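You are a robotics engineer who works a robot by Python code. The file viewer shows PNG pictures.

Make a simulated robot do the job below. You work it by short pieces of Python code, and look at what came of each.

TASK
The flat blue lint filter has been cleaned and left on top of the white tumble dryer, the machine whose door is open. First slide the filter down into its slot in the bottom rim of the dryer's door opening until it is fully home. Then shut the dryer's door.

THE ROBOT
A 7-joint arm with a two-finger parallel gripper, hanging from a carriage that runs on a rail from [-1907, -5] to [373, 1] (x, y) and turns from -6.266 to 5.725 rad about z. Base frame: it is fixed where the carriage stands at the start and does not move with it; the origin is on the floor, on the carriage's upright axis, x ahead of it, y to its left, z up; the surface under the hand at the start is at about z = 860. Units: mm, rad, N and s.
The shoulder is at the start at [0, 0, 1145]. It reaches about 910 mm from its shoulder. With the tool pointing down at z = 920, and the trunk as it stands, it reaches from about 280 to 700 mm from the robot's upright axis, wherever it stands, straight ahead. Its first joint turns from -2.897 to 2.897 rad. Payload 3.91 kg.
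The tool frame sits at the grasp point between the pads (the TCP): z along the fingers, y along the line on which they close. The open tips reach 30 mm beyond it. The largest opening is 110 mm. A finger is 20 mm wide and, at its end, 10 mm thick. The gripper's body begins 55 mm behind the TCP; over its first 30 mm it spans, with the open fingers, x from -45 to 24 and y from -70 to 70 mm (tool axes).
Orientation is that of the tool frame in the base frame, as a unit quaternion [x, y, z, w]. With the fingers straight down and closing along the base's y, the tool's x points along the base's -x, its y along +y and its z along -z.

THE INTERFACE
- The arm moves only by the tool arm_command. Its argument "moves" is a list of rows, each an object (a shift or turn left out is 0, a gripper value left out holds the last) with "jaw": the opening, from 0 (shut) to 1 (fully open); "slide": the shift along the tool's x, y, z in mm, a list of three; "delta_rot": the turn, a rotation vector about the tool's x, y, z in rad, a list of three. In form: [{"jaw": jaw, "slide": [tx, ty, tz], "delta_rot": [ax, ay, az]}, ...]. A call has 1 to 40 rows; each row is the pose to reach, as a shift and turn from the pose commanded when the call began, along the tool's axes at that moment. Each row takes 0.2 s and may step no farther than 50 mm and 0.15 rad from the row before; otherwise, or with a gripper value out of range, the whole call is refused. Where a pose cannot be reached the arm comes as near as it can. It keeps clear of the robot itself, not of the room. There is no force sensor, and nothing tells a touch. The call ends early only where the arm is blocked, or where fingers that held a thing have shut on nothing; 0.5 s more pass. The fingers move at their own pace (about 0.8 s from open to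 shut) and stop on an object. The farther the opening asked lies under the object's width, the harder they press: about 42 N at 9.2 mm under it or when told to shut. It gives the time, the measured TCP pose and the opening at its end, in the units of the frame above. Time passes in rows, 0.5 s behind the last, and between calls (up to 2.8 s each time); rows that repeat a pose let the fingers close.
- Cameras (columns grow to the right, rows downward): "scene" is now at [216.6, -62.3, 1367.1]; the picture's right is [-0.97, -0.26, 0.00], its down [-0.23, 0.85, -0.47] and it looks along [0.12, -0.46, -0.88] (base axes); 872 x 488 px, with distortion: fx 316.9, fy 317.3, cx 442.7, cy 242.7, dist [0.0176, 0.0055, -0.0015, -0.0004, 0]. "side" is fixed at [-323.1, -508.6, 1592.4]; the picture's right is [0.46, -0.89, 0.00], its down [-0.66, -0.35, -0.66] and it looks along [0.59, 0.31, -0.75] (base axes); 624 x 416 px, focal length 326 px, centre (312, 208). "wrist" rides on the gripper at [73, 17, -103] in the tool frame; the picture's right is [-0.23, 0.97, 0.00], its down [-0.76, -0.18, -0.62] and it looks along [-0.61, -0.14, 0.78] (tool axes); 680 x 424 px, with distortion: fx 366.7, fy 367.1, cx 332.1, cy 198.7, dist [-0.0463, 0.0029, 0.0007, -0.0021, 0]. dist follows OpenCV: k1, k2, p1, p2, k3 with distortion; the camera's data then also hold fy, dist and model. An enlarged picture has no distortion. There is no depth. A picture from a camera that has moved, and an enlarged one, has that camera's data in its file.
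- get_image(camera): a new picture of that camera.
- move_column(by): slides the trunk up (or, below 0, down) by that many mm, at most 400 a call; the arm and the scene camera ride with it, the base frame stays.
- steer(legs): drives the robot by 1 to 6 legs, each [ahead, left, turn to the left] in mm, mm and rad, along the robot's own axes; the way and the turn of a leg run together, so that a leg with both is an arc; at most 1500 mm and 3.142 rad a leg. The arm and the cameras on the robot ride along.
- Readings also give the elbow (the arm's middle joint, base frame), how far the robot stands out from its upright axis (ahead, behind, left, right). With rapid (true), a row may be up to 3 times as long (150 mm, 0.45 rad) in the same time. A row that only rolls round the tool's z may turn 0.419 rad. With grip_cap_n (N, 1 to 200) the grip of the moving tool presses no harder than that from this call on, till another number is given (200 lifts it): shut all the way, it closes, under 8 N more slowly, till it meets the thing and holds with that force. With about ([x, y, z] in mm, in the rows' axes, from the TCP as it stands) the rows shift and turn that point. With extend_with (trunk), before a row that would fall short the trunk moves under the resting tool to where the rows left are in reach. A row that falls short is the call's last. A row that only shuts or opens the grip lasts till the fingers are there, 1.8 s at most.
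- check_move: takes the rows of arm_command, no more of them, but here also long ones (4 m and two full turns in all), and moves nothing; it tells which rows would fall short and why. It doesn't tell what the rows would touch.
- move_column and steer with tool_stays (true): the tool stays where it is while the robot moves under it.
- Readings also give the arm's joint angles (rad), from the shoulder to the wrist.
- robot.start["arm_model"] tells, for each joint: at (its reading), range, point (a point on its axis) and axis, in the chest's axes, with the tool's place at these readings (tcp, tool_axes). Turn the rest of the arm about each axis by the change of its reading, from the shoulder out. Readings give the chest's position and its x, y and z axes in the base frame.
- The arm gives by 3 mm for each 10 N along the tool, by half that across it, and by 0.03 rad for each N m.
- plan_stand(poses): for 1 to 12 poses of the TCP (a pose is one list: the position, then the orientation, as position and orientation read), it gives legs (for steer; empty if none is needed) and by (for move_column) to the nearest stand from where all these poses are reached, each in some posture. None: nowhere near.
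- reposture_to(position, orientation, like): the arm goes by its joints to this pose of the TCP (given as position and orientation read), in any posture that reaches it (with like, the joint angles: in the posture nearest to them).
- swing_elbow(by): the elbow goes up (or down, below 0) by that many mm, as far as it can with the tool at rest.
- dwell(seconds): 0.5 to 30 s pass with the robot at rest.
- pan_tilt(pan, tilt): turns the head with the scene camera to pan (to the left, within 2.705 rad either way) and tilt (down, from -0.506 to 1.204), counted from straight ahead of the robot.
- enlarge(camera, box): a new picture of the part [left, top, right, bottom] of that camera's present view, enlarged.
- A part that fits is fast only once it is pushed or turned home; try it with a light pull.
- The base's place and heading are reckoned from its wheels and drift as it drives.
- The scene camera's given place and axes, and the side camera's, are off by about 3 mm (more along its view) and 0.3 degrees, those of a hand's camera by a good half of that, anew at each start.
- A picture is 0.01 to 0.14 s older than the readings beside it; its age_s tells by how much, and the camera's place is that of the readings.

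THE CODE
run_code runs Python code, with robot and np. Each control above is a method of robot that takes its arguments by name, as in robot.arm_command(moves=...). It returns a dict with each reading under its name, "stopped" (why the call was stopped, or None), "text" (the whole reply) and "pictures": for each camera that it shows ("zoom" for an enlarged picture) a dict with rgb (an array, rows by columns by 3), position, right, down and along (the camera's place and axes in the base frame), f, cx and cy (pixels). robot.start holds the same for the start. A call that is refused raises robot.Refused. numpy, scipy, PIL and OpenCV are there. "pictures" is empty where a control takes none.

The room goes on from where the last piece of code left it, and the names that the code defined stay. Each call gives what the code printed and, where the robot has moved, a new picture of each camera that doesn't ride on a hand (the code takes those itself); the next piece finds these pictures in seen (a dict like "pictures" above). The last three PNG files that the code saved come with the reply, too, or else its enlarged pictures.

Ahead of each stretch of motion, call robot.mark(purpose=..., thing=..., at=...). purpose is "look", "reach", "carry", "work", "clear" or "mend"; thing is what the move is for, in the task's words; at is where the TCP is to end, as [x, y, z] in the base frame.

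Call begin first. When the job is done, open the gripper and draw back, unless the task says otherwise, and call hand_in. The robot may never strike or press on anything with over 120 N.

Request:
begin()

```text
The code runs in /workdir/runs/start0.
time: 0.0
position: [493.4, -229.7, 1158.7]
orientation: [0.0, 1.0, 0.0, 0.0]
opening: 110.3
joint angles: [-0.237, 1.726, 1.15, 1.389, -1.658, -2.011, -1.204]
elbow: [348.6, 50.1, 1214.5]
trunk travel left (down, up): [-67.0, 513.0]
robot x, y, heading: [-0.6, -1.4, 0.003]
stands out: [543.0, 94.0, 128.0, 298.0]
chest position: [-0.2, 0.5, 1144.6]
chest axes: [[1.0, 0.0, 0.0], [0.0, 1.0, 0.0], [0.0, 0.0, 1.0]]
head pan, tilt: [-1.309, 1.08]
at 0 s; pictures: scene, side
```

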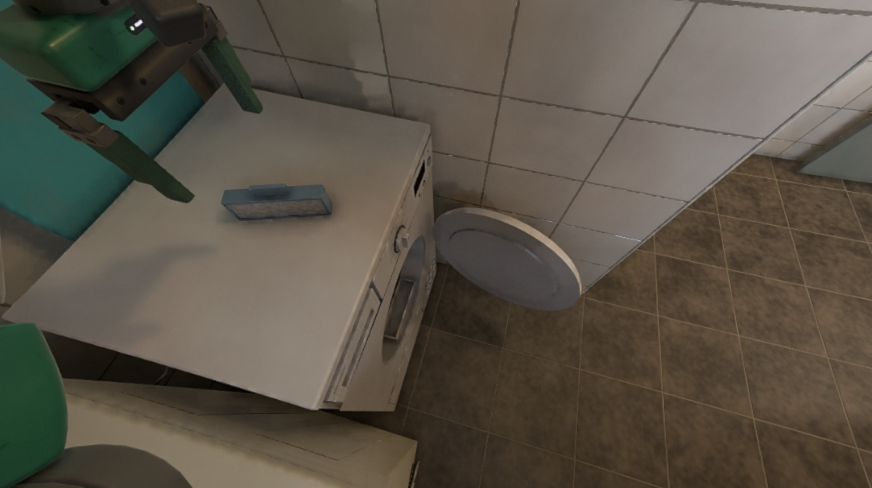

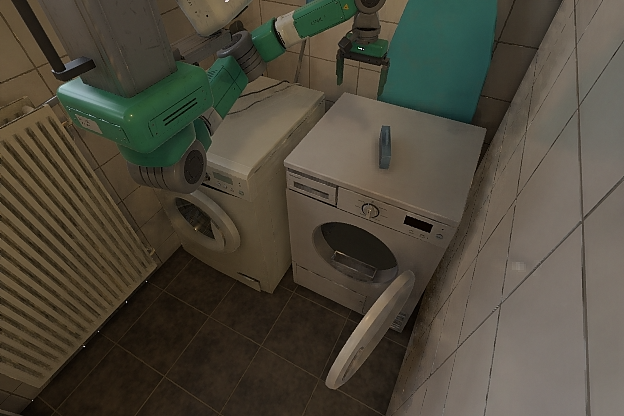

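```python
import json
from PIL import Image
s=robot.start
for k,v in s.items():
    if k!='pictures': print(k, ':', v)
for c,p in s['pictures'].items():
    print(c,{k:(v if k!='rgb' else v.shape) for k,v in p.items()})
def save(p,name): Image.fromarray(p['rgb']).save(name)
z1=robot.enlarge(camera='scene',box=[200,160,360,250]); save(z1['pictures']['zoom'],'a.png')
z2=robot.enlarge(camera='side',box=[300,200,430,300]); save(z2['pictures']['zoom'],'b.png')
z3=robot.get_image(camera='wrist'); save(z3['pictures']['wrist'],'c.png')
print({k:(v if k!='rgb' else v.shape) for k,v in z1['pictures']['zoom'].items()})
```

```text
stopped : None
text : time: 0.0
position: [493.4, -229.7, 1158.7]
orientation: [0.0, 1.0, 0.0, 0.0]
opening: 110.3
joint angles: [-0.237, 1.726, 1.15, 1.389, -1.658, -2.011, -1.204]
elbow: [348.6, 50.1, 1214.5]
trunk travel left (down, up): [-67.0, 513.0]
robot x, y, heading: [-0.6, -1.4, 0.003]
stands out: [543.0, 94.0, 128.0, 298.0]
chest position: [-0.2, 0.5, 1144.6]
chest axes: [[1.0, 0.0, 0.0], [0.0, 1.0, 0.0], [0.0, 0.0, 1.0]]
head pan, tilt: [-1.309, 1.08]
time : 0.0
position : [493.4, -229.7, 1158.7]
orientation : [0.0, 1.0, 0.0, 0.0]
opening : 110.3
joint angles : [-0.237, 1.726, 1.15, 1.389, -1.658, -2.011, -1.204]
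elbow : [348.6, 50.1, 1214.5]
trunk travel left (down, up) : [-67.0, 513.0]
robot x, y, heading : [-0.6, -1.4, 0.003]
stands out : [543.0, 94.0, 128.0, 298.0]
chest position : [-0.2, 0.5, 1144.6]
chest axes : [[1.0, 0.0, 0.0], [0.0, 1.0, 0.0], [0.0, 0.0, 1.0]]
head pan, tilt : [-1.309, 1.08]
arm_model : {'at': [-0.23702, 1.727, 1.14982, 1.38876, -1.65894, -2.0101, -1.2048], 'range': [[-2.86234, 2.86234], [-1.15192, 2.16421], [-2.56563, 2.56563], [0.03491, 2.56563], [-2.86234, 2.86234], [-2.00713, 2.00713], [-3.00197, 3.00197]], 'point': [[0.0, 0.0, 102.8], [0.0, 0.0, 0.0], [102.4, 24.7, 16.6], [347.2, 48.6, 70.5], [417.3, -29.8, 120.3], [493.1, -227.7, 219.9], [493.1, -227.7, 149.9]], 'axis': [[0.0, 0.0, -1.0], [0.2349, -0.972, 0.0], [0.9602, 0.232, 0.1555], [0.2339, -0.3638, -0.9016], [0.3239, -0.8452, 0.4251], [-0.9337, -0.358, -0.0002], [0.0001, 0.0002, -1.0]], 'slides': [False, False, False, False, False, False, False], 'tcp': [493.2, -227.7, 14.9], 'tool_axes': [[-1.0, -0.0002, -0.0001], [-0.0002, 1.0, 0.0002], [0.0001, 0.0002, -1.0]]}
scene {'position': array([ 216.6,  -62.3, 1367.1]), 'right': array([-0.9661, -0.2582,  0.    ]), 'down': array([-0.2276,  0.8519, -0.4717]), 'along': array([ 0.1218, -0.4557, -0.8817]), 'f': 316.9, 'cx': 442.7, 'cy': 242.7, 'fy': 317.3, 'dist': array([ 0.0176,  0.0055, -0.0015, -0.0004,  0.    ]), 'model': 'radial', 'age_s': 0.043, 'rgb': (488, 872, 3)}
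wrist {'position': array([ 421. , -211.9, 1262.8]), 'right': array([ 2.280e-01,  9.737e-01, -7.000e-04]), 'down': array([ 0.7611, -0.1778,  0.6237]), 'along': array([ 0.6071, -0.1427, -0.7817]), 'f': 366.7, 'cx': 332.1, 'cy': 198.7, 'fy': 367.1, 'dist': array([-0.0463,  0.0029,  0.0007, -0.0021,  0.    ]), 'model': 'radial', 'age_s': 0.051, 'rgb': (424, 680, 3)}
side {'position': array([-323.1, -508.6, 1592.4]), 'right': array([ 0.4626, -0.8866,  0.    ]), 'down': array([-0.6644, -0.3467, -0.6621]), 'along': array([ 0.587 ,  0.3063, -0.7494]), 'f': 325.7, 'cx': 312.0, 'cy': 208.0, 'age_s': 0.058, 'rgb': (416, 624, 3)}
{'position': array([ 216.6,  -62.3, 1367.1]), 'right': array([-0.9661, -0.2582,  0.    ]), 'down': array([-0.2276,  0.8519, -0.4717]), 'along': array([ 0.1218, -0.4557, -0.8817]), 'f': 1720.9, 'cx': 1310.5, 'cy': 446.6, 'age_s': 0.043, 'rgb': (487, 872, 3)}
at 0 s; pictures: a.png, b.png, c.png
```

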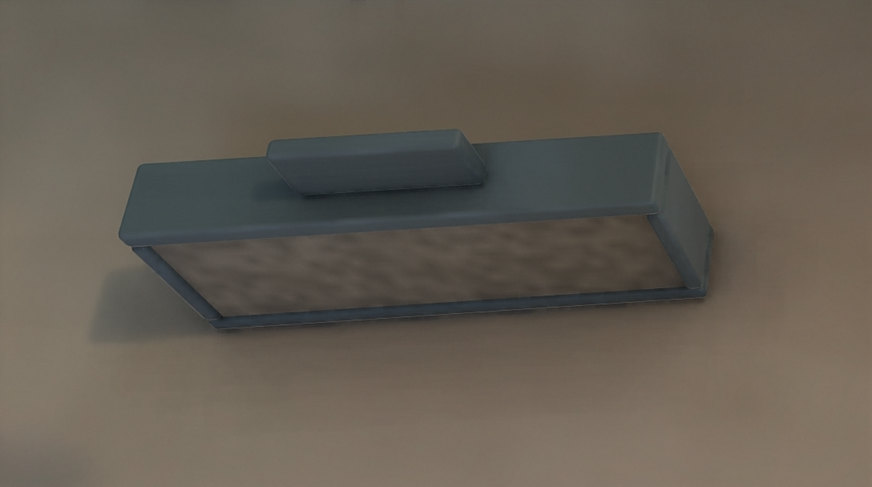

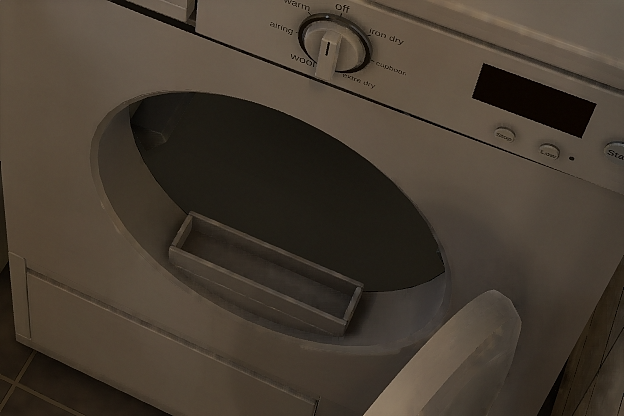

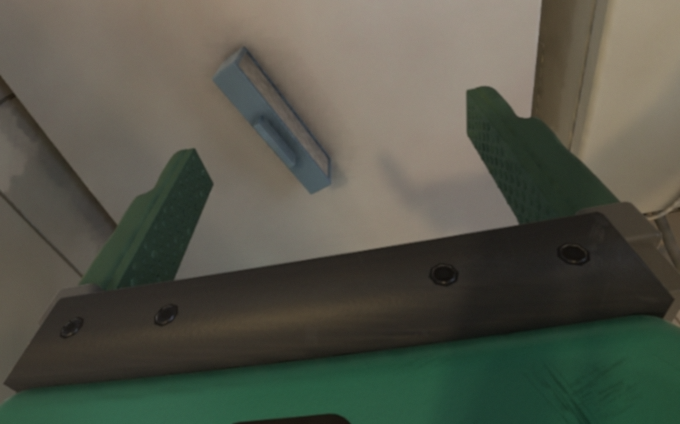

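```python
import cv2
from scipy.spatial.transform import Rotation as R
def bright(p,g=1.0):
    a=p['rgb'].astype(float); a=a/np.percentile(a,99.5)*240
    return np.clip(255*(a/255)**g,0,255).astype(np.uint8)
def saveb(p,name,g=0.8,scale=1):
    im=Image.fromarray(bright(p,g))
    if scale!=1: im=im.resize((int(im.width*scale),int(im.height*scale)),Image.LANCZOS)
    im.save(name)
def ray(p,u,v):
    fx=p['f']; fy=p.get('fy',fx)
    if 'dist' in p and p['dist'] is not None:
        K=np.array([[fx,0,p['cx']],[0,fy,p['cy']],[0,0,1.]])
        x,y=cv2.undistortPoints(np.array([[[u,v]]],float),K,np.array(p['dist'],float))[0,0]
    else: x,y=(u-p['cx'])/fx,(v-p['cy'])/fy
    d=x*np.array(p['right'])+y*np.array(p['down'])+np.array(p['along'])
    return np.array(p['position'],float),d/np.linalg.norm(d)
def proj(p,X):
    X=np.atleast_2d(np.array(X,float))-np.array(p['position'])
    c=np.stack([X@np.array(p['right']),X@np.array(p['down']),X@np.array(p['along'])],1)
    fx=p['f']; fy=p.get('fy',fx)
    K=np.array([[fx,0,p['cx']],[0,fy,p['cy']],[0,0,1.]])
    d=np.array(p['dist'],float) if p.get('dist') is not None else np.zeros(5)
    return cv2.projectPoints(c,np.zeros(3),np.zeros(3),K,d)[0][:,0,:]
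def tri(*obs):
    A=np.zeros((3,3));b=np.zeros(3);rs=[]
    for p,u,v in obs:
        o,d=ray(p,u,v);M=np.eye(3)-np.outer(d,d);A+=M;b+=M@o;rs.append((o,M))
    X=np.linalg.solve(A,b)
    return X,[round(float(np.linalg.norm(M@(X-o))),1) for o,M in rs]
def atz(p,u,v,z):
    o,d=ray(p,u,v);return o+d*(z-o[2])/d[2]
np.set_printoptions(precision=3,suppress=True)
def zoom(cam,box): return robot.enlarge(camera=cam,box=box)['pictures']['zoom']
Zsf=z1['pictures']['zoom']; Zds=z2['pictures']['zoom']; W0=z3['pictures']['wrist']
Zdf=zoom('side',[335,115,440,185]); saveb(Zdf,'a.png',scale=2)
Zss=zoom('scene',[330,255,475,355]); saveb(Zss,'b.png',scale=2)
Zwf=zoom('wrist',[150,35,410,200]); saveb(Zwf,'c.png',scale=2)
for p in (Zdf,Zss,Zwf): print(p['rgb'].shape)
```

```text
(416, 624, 3)
(487, 872, 3)
(423, 680, 3)
at 0 s; pictures: a.png, b.png, c.png
```

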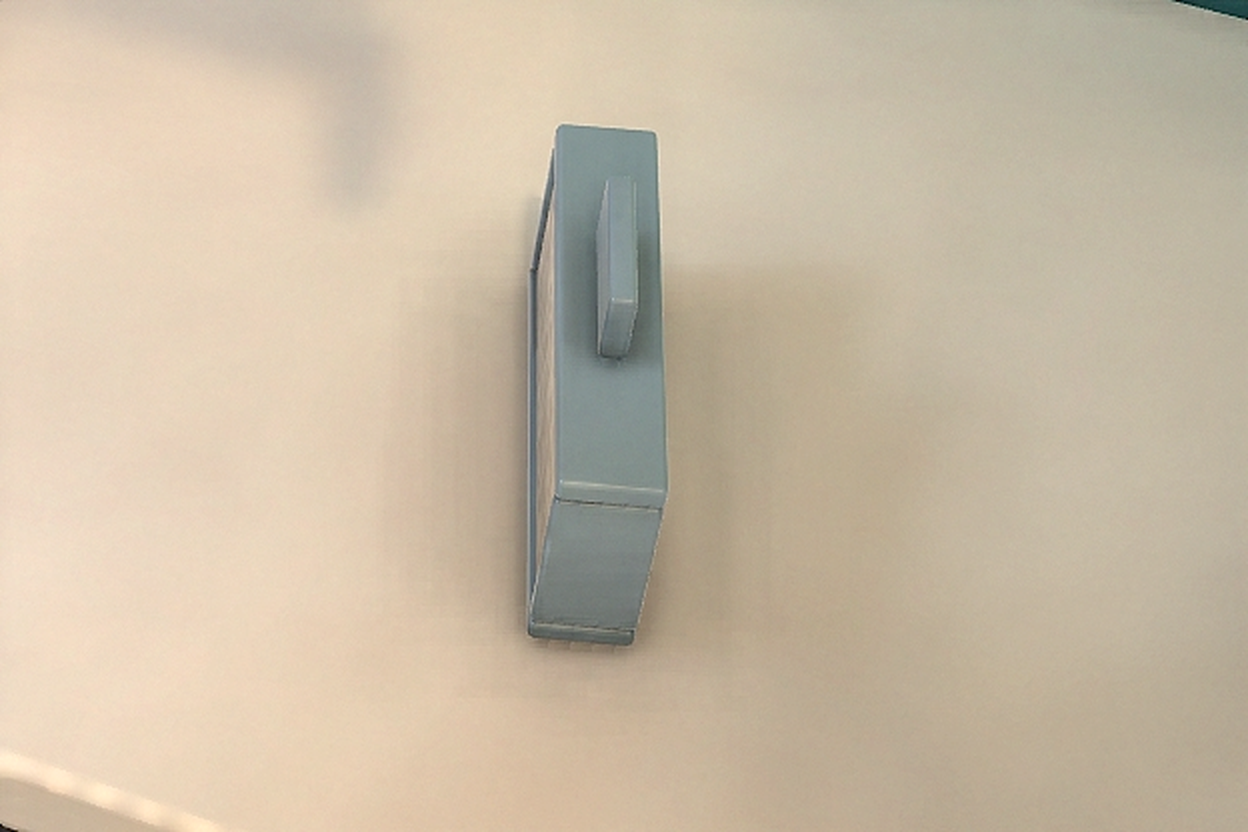

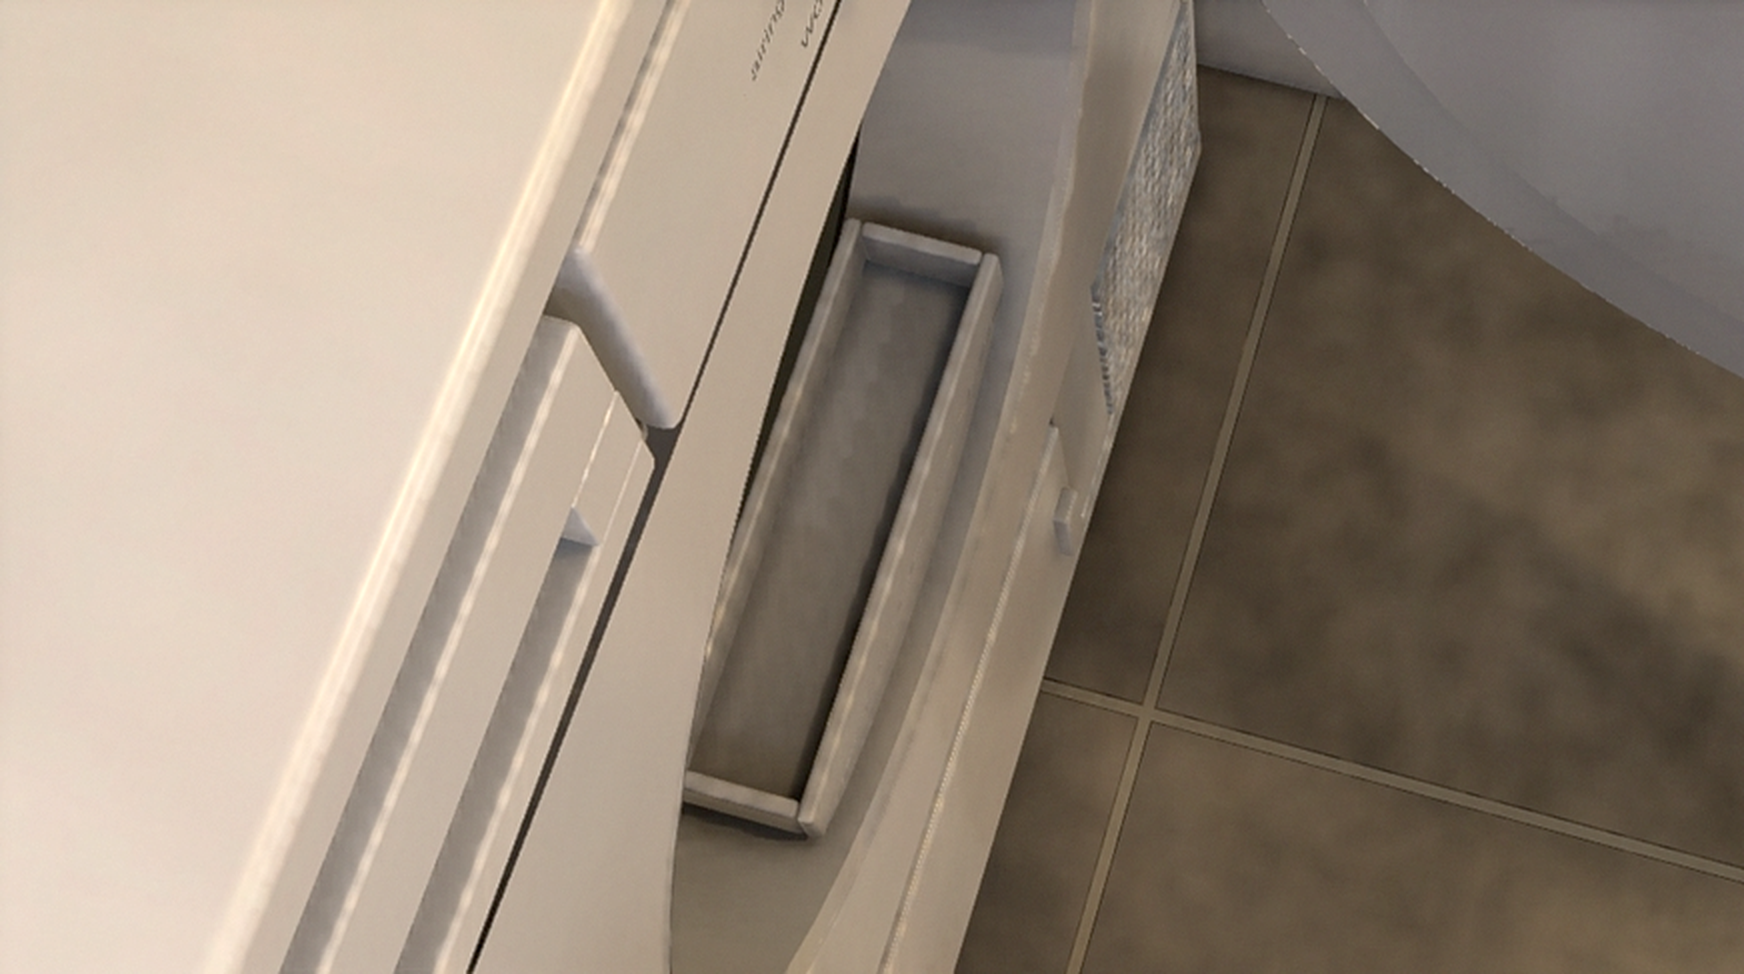

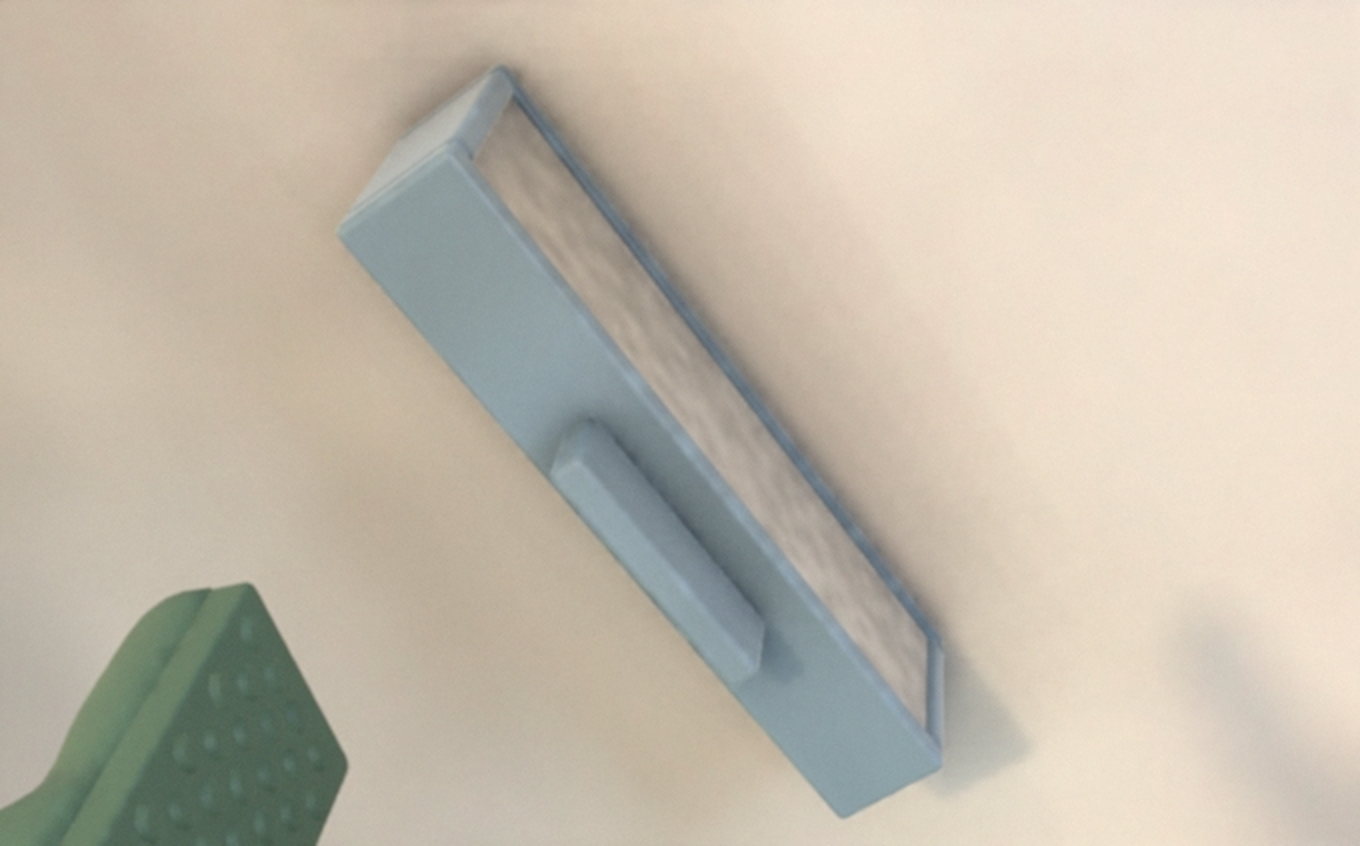

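```python
F={}
F['A']=tri((Zsf,138,165),(Zdf,328,65.5),(Zwf,421.5,409))
F['B']=tri((Zsf,663,133),(Zdf,333.5,244.5),(Zwf,169,116.5))
F['C']=tri((Zsf,657,205),(Zdf,279,241),(Zwf,226,74))
F['D']=tri((Zsf,120,237),(Zdf,279,62),(Zwf,470.5,382.5))
F['a']=tri((Zsf,269,142),(Zdf,317,88.5),(Zwf,366,343.5))
F['b']=tri((Zsf,459,129),(Zdf,317.5,150.5),(Zwf,276,237.5))
F['c']=tri((Zsf,459,146),(Zdf,305,150),(Zwf,289.5,229))
F['d']=tri((Zsf,267,160),(Zdf,304.5,88.5),(Zwf,378.5,336))
F['Cb']=tri((Zsf,706,297),(Zdf,264,318.5),(Zwf,251,33))
F['Db']=tri((Zsf,217,331),(Zwf,471,320))
for k,v in F.items(): print(k,v)
for a,b in ['AB','CD','BC','AD','ab','cd','bc','ad']:
    d=F[a][0]-F[b][0];print(a,b,np.linalg.norm(d),np.degrees(np.arctan2(d[1],d[0])))
Zds2=zoom('side',[325,238,385,288]); saveb(Zds2,'a.png',scale=2)
Zdd=zoom('side',[280,250,480,400]); saveb(Zdd,'b.png',scale=2)
Zsd=zoom('scene',[390,190,610,320]); saveb(Zsd,'c.png',scale=2)
for p in (Zds2,Zdd,Zsd): print(p['rgb'].shape)
```

```text
A (array([ 678.045, -298.461,  915.815]), [2.1, 2.1, 0.6])
B (array([ 518.889, -354.848,  916.098]), [3.1, 2.4, 1.2])
C (array([ 508.774, -327.657,  915.601]), [3.3, 2.3, 1.4])
D (array([ 667.168, -271.659,  916.452]), [2.4, 2.0, 0.7])
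a (array([ 623.091, -306.69 ,  936.241]), [2.5, 2.1, 0.6])
b (array([ 567.085, -326.009,  936.913]), [2.4, 1.8, 0.8])
c (array([ 564.447, -319.802,  936.795]), [2.8, 1.8, 1.3])
d (array([ 620.489, -300.379,  935.907]), [2.7, 1.9, 0.9])
Cb (array([ 509.804, -328.47 ,  859.891]), [2.7, 1.6, 1.2])
Db (array([ 674.855, -274.016,  849.662]), [1.2, 1.2])
A B 168.84982368083448 19.508522650494974
C D 168.00264543502834 -160.52951112673733
B C 29.015040887634775 -69.59607715860561
A D 28.93205134194541 -67.91059330423323
a b 59.2475759134138 19.031991706840767
c d 59.31922433071606 -160.88452742828773
b c 6.745594953422944 -66.97259671010234
a d 6.8345536712321415 -67.5987870728624
(416, 624, 3)
(416, 624, 3)
(487, 872, 3)
at 0 s; pictures: a.png, b.png, c.png
```

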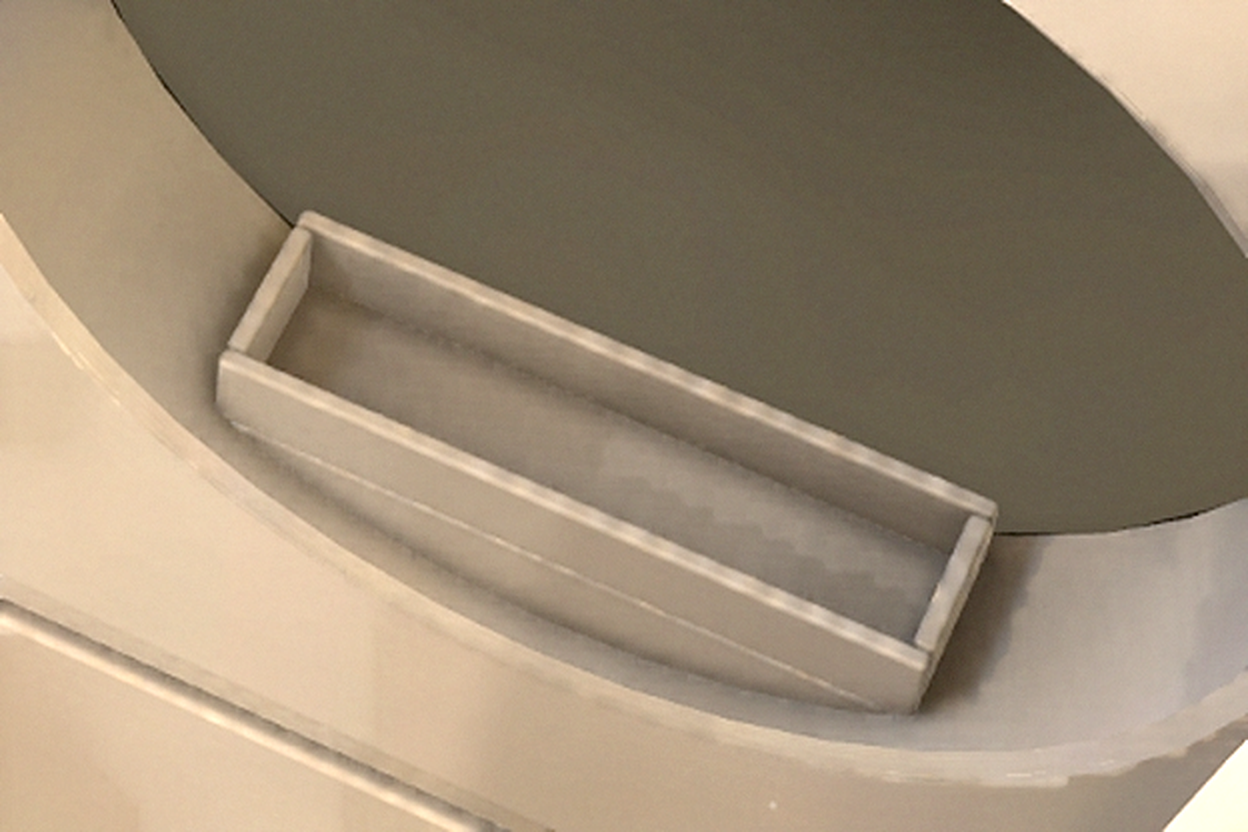

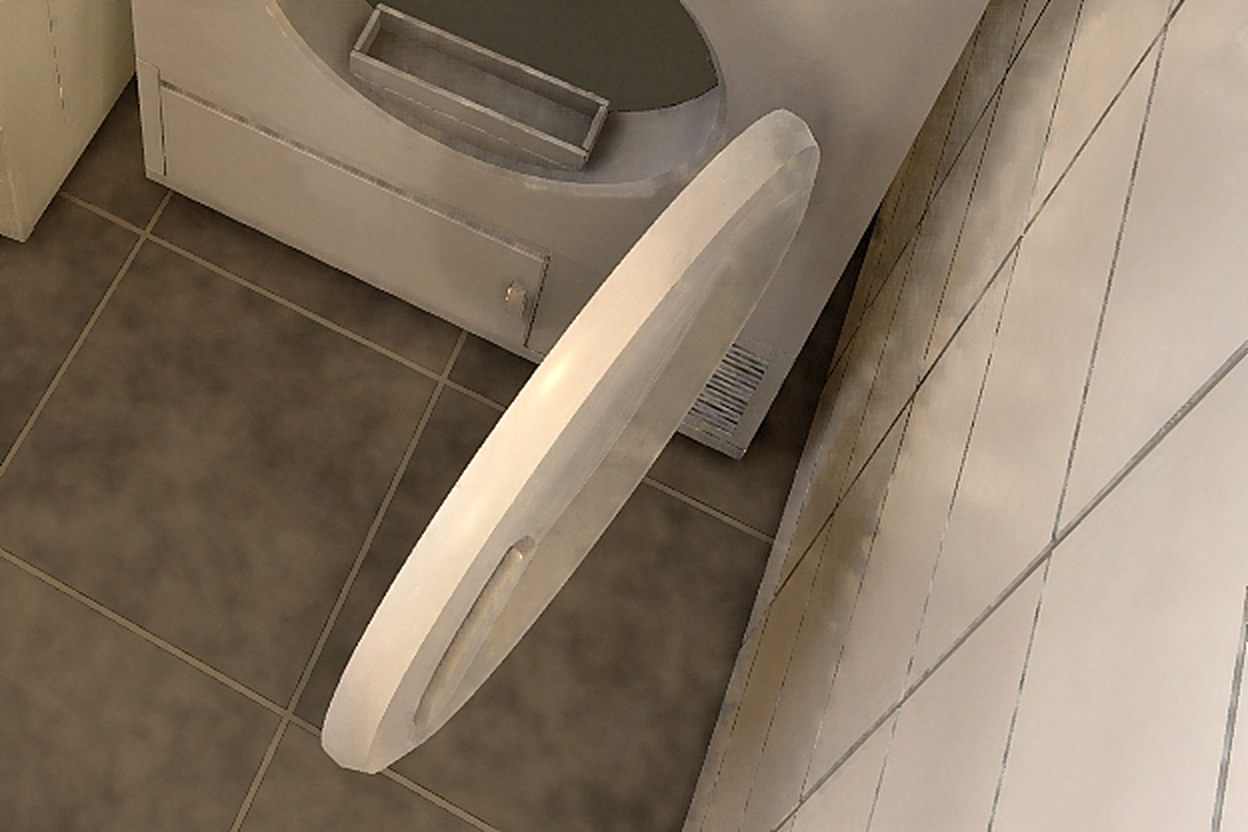

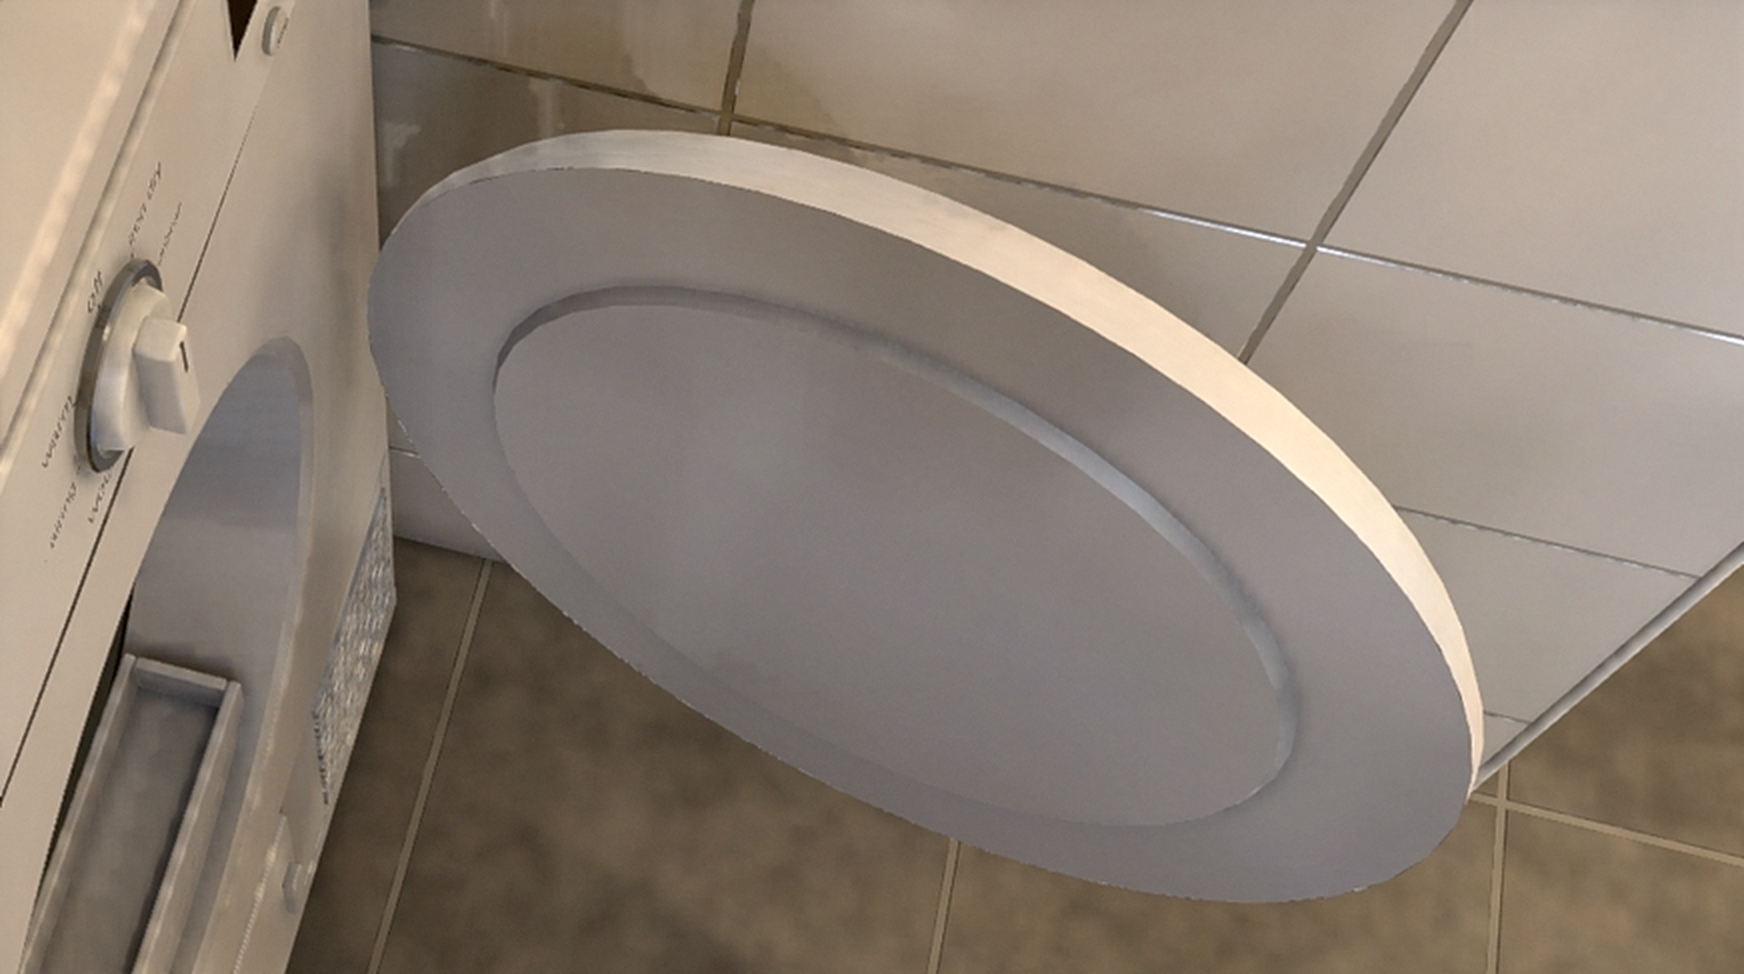

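```python
S={}
S['i_bm']=tri((Zss,433,115.5),(Zds2,487,257.5))
S['i_fm']=tri((Zss,490,131),(Zds2,457.5,322.5))
S['i_fp']=tri((Zss,400,400),(Zds2,123,177))
S['o_bm']=tri((Zss,424.5,109.5),(Zds2,498,252.5))
S['o_fm']=tri((Zss,499.5,127.5),(Zds2,463.5,331.5))
S['o_fp']=tri((Zss,408.5,412),(Zds2,110.5,177.5))
for k,v in S.items(): print(k,v)
zt=np.mean([v[0][2] for v in S.values()])
print(atz(Zds2,156,115.5,zt),atz(Zds2,152,105,zt))
Zdt=zoom('side',[270,80,510,240]); saveb(Zdt,'a.png',scale=2)
Zst=zoom('scene',[0,70,620,420]); saveb(Zst,'b.png',scale=2)
saveb(Zds,'c.png',scale=2)
```

```text
i_bm (array([ 453.716, -413.189,  364.44 ]), [1.8, 1.8])
i_fm (array([ 412.325, -413.   ,  362.414]), [1.5, 1.5])
i_fp (array([ 412.959, -224.505,  361.619]), [1.2, 1.2])
o_bm (array([ 461.592, -417.05 ,  360.848]), [1.6, 1.6])
o_fm (array([ 407.013, -417.143,  364.299]), [2.4, 2.4])
o_fp (array([ 405.333, -219.066,  366.9  ]), [2.6, 2.6])
[ 456.443 -224.941  363.42 ] [ 461.616 -220.172  363.42 ]
at 0 s; pictures: a.png, b.png, c.png
```

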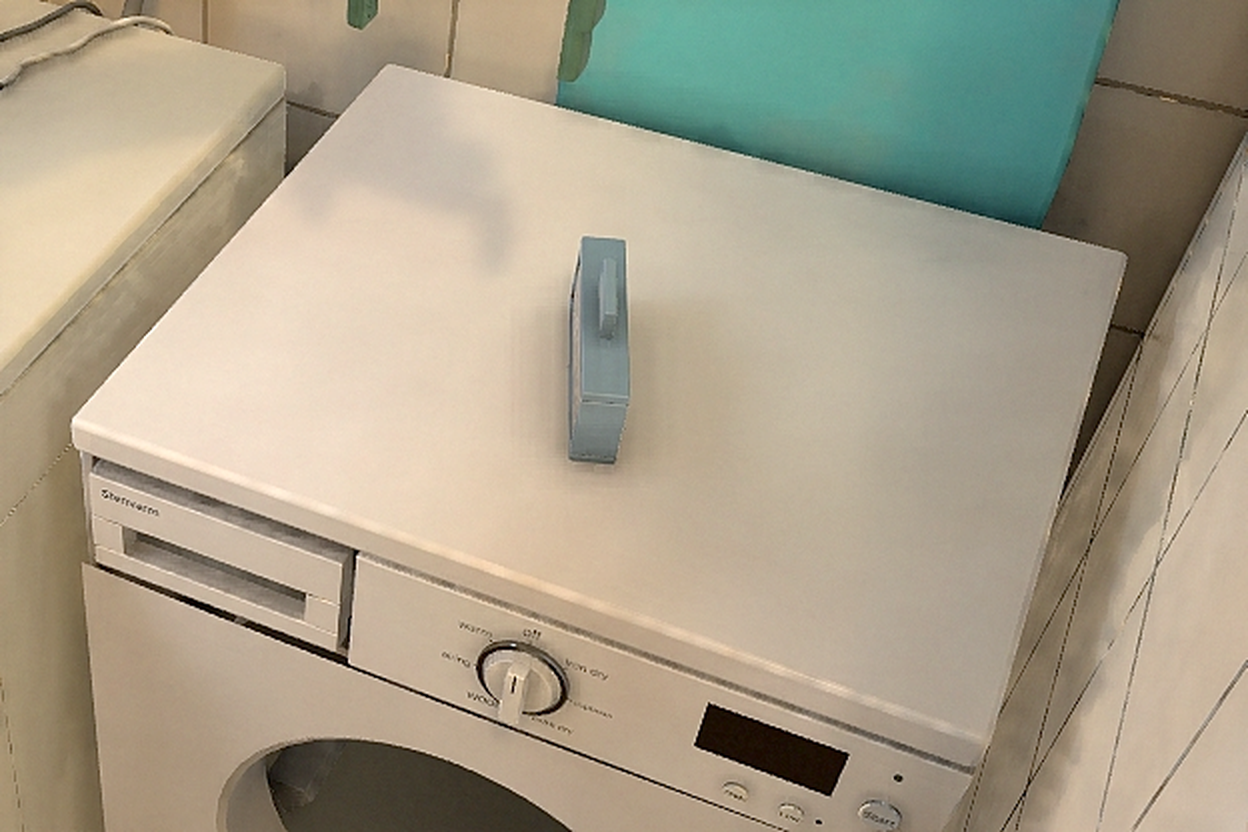

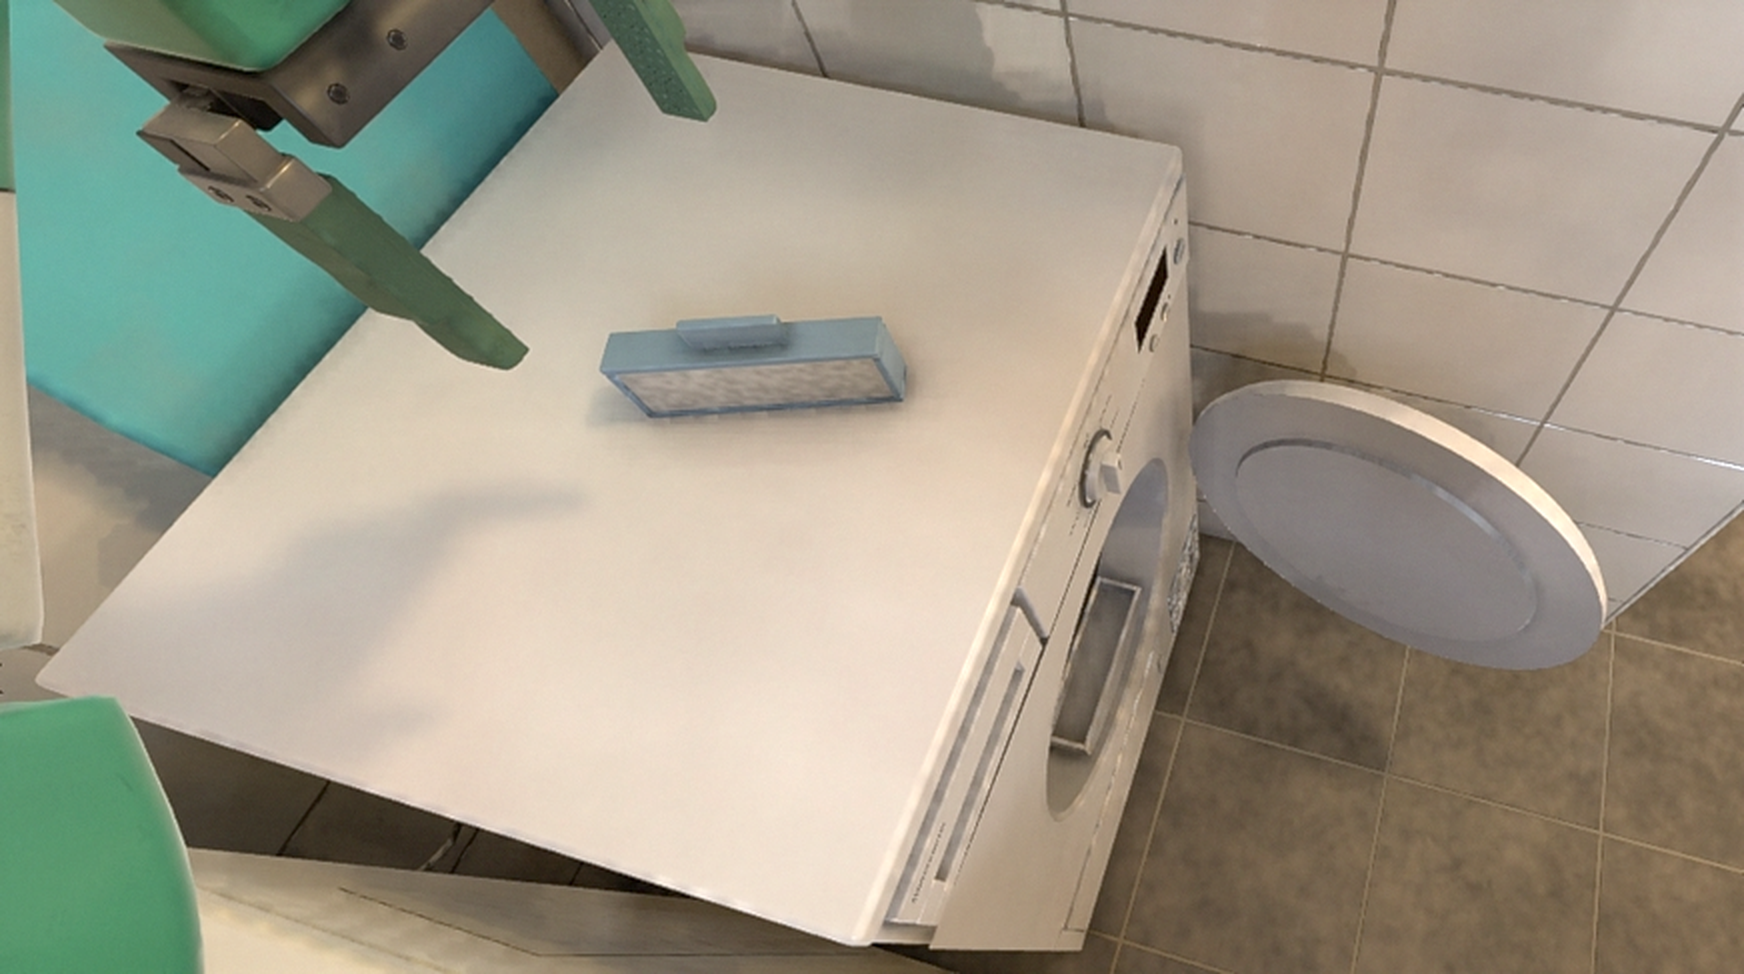

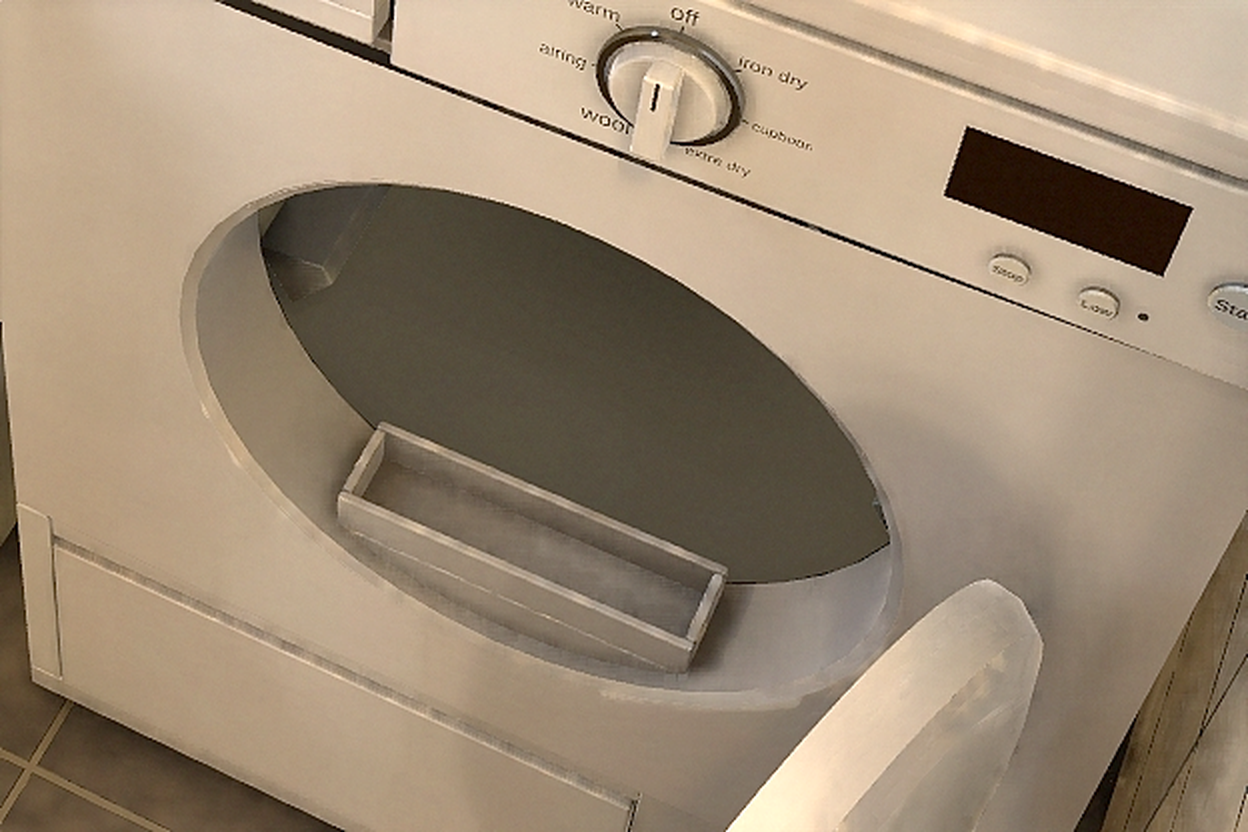

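```python
from scipy.optimize import least_squares
D={}
D['top_fp']=tri((Zdt,73/2,420/2),(Zst,858/2,944/2))
D['top_fm']=tri((Zdt,988/2,745/2),(Zst,1180/2,148/2))
D['top_bp']=tri((Zdt,388/2,64/2),(Zst,35/2,683/2))
D['disp1']=tri((Zdt,709/2,703/2),(Zst,1136/2,318/2))
D['disp2']=tri((Zdt,849/2,755/2),(Zst,1165/2,250/2))
D['disp3']=tri((Zdt,695/2,745/2),(Zst,1141/2,352/2))
D['bot_fp']=tri((Zdd,147/2,177/2),(Zst,1083/2,949/2))
D['bot_fm']=tri((Zdd,741/2,459/2),(Zsd,396/2,603/2))
D['tile']=tri((Zdd,442/2,379/2),(Zss,1149/2,713/2))
D['knob']=tri((Zds,656/2,97/2),(Zsd,184/2,355/2))
for k,v in D.items(): print(k,v)
def atx(p,u,v,x):
    o,d=ray(p,u,v);return o+d*(x-o[0])/d[0]
def aty(p,u,v,y):
    o,d=ray(p,u,v);return o+d*(y-o[1])/d[1]
for xf in (385,390,395):
    pts=np.array([atx(Zds,u/2,v/2,xf) for u,v in [(181,315),(195,255),(250,202),(350,180),(500,203),(700,296),(820,400),(890,510),(902,580),(870,660),(800,700),(700,708),(600,696),(450,632),(300,520),(215,420)]])
    r=least_squares(lambda q:np.hypot(pts[:,1]-q[0],pts[:,2]-q[1])-q[2],[-320,480,180]);print(xf,r.x,r.fun.round(1))
for xf in (455,460,465):
    pts=np.array([atx(Zds,u/2,v/2,xf) for u,v in [(258,215),(267,275),(300,345),(373,425),(740,583),(820,573),(888,544)]])
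    r=least_squares(lambda q:np.hypot(pts[:,1]-q[0],pts[:,2]-q[1])-q[2],[-320,480,180]);print(xf,r.x,r.fun.round(1))
print('slot floor',atx(Zds2,310/2,285/2,456),atx(Zds2,950/2,556/2,456),atx(Zds2,620/2,418/2,456),'front wall',atx(Zds2,218/2,410/2,406),atx(Zds2,600/2,585/2,406))
print('wall',atz(Zdd,775/2,540/2,0),atz(Zdd,685/2,828/2,0),atz(Zss,1200/2,65/2,0),atz(Zsd,1480/2,790/2,0))
```

```text
top_fp (array([394.287, -23.055, 861.793]), [2.8, 2.8])
top_fm (array([ 396.057, -613.883,  857.189]), [2.0, 2.0])
top_bp (array([917.69 , -21.083, 855.905]), [2.4, 2.4])
disp1 (array([ 389.602, -465.834,  820.13 ]), [1.1, 1.1])
disp2 (array([ 392.919, -548.395,  811.426]), [4.2, 4.2])
disp3 (array([ 389.259, -465.204,  779.043]), [2.3, 2.3])
bot_fp (array([392.142, -25.509,  23.719]), [1.1, 1.1])
bot_fm (array([ 396.483, -615.255,   14.651]), [3.0, 3.0])
tile (array([ 347.233, -356.13 ,    5.501]), [1.2, 1.2])
knob (array([ 369.1  , -352.302,  796.443]), [2.1, 2.1])
385 [-322.314  500.37   183.232] [ 1.1  1.7  2.4  1.5 -0.9 -1.3 -1.7 -1.  -0.8  0.7  1.7  0.7  4.1 -1.4
 -5.6 -1.1]
390 [-320.999  492.659  184.526] [ 1.1  1.7  2.5  1.6 -0.9 -1.3 -1.7 -1.  -0.8  0.7  1.7  0.7  4.2 -1.4
 -5.7 -1.2]
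395 [-319.684  484.948  185.82 ] [ 1.1  1.7  2.5  1.6 -0.9 -1.3 -1.8 -1.  -0.8  0.7  1.7  0.7  4.2 -1.4
 -5.7 -1.2]
455 [-322.195  508.991  176.868] [-0.4  0.   1.3 -1.2  0.7 -0.7  0.2]
460 [-320.997  502.029  178.005] [-0.4  0.   1.3 -1.2  0.7 -0.7  0.2]
465 [-319.799  495.067  179.141] [-0.4  0.   1.3 -1.2  0.7 -0.7  0.2]
slot floor [ 456.    -226.076  338.447] [ 456.    -411.108  340.365] [ 456.    -317.634  338.589] front wall [ 406.    -221.753  342.556] [ 406.    -332.696  339.343]
wall [ 352.198 -664.809    0.   ] [ 109.144 -665.854    0.   ] [ 408.708 -662.602    0.   ] [-262.341 -669.503    0.   ]
at 0 s; pictures: none, as the robot has not moved
```

```python
def circ(c,ang,r,off=0,n=720):
    # ang: direction of the door's plane (from hinge to free edge); normal n points to the outer face
    e=np.array([np.cos(ang),np.sin(ang),0]);nn=np.array([-np.sin(ang),np.cos(ang),0])
    t=np.linspace(0,2*np.pi,n)
    return c+off*nn+r*(np.outer(np.cos(t),e)+np.outer(np.sin(t),[0,0,1]))
def dists(p,C,pts):
    uv=proj(p,C);pts=np.array(pts)/2
    a=uv[:-1];b=uv[1:];out=[]
    for q in pts:
        t=np.clip(((q-a)*(b-a)).sum(1)/((b-a)**2).sum(1),0,1)
        out.append(np.linalg.norm(a+t[:,None]*(b-a)-q,axis=1).min())
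    return out
sc_in=[(368,300),(400,225),(480,180),(600,167),(800,197),(1000,277),(1200,402),(1350,540),(1450,680),(1471,770),(1430,855),(1350,890),(1250,902),(1100,885),(950,838),(760,748),(570,615),(420,455)]
sc_out=[(520,143),(640,129),(800,150),(1000,218),(1240,360),(1395,508),(1465,650)]
sd_in=[(770,113),(700,170),(600,288),(503,412),(400,570),(340,680),(322,740)]
sd_out=[(815,147),(770,178),(700,255),(600,385),(500,525),(420,650),(380,730)]
def res(q):
    c=q[:3];a=q[3]
    return np.r_[dists(Zsd,circ(c,a,q[4]),sc_in),dists(Zdd,circ(c,a,q[4]),sd_in),dists(Zsd,circ(c,a,q[6],q[5]),sc_out),dists(Zdd,circ(c,a,q[6],q[5]),sd_out)]
r=least_squares(res,[150,-520,490,np.radians(178),230,35,225],x_scale=[10,10,10,.05,10,10,10]);print(r.x,np.degrees(r.x[3]),r.fun.round(1))
door=r.x
e=np.array([np.cos(door[3]),np.sin(door[3]),0]);print('near',door[:3]-door[4]*e,'far',door[:3]+door[4]*e)
Zdw=zoom('side',[40,0,400,320]); saveb(Zdw,'a.png',scale=2)
Zsw=zoom('scene',[0,300,460,488]); saveb(Zsw,'b.png',scale=2)
Zdh=zoom('side',[290,0,425,100]); saveb(Zdh,'c.png',scale=2)
```

```text
[ 153.17  -484.198  483.755    2.879  235.103   27.218  227.083] 164.93923929147695 [0.9 0.6 0.3 0.2 2.6 1.5 1.1 3.5 0.8 1.5 2.1 0.1 0.4 1.1 0.1 0.5 1.6 0.8
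 1.3 1.1 0.3 0.8 0.4 0.9 2.2 0.5 0.9 0.9 0.4 0.3 0.6 0.4 2.6 0.9 0.4 0.9
 0.8 0.6 1.7]
near [ 380.198 -545.288  483.755] far [ -73.858 -423.108  483.755]
at 0 s; pictures: a.png, b.png, c.png
```

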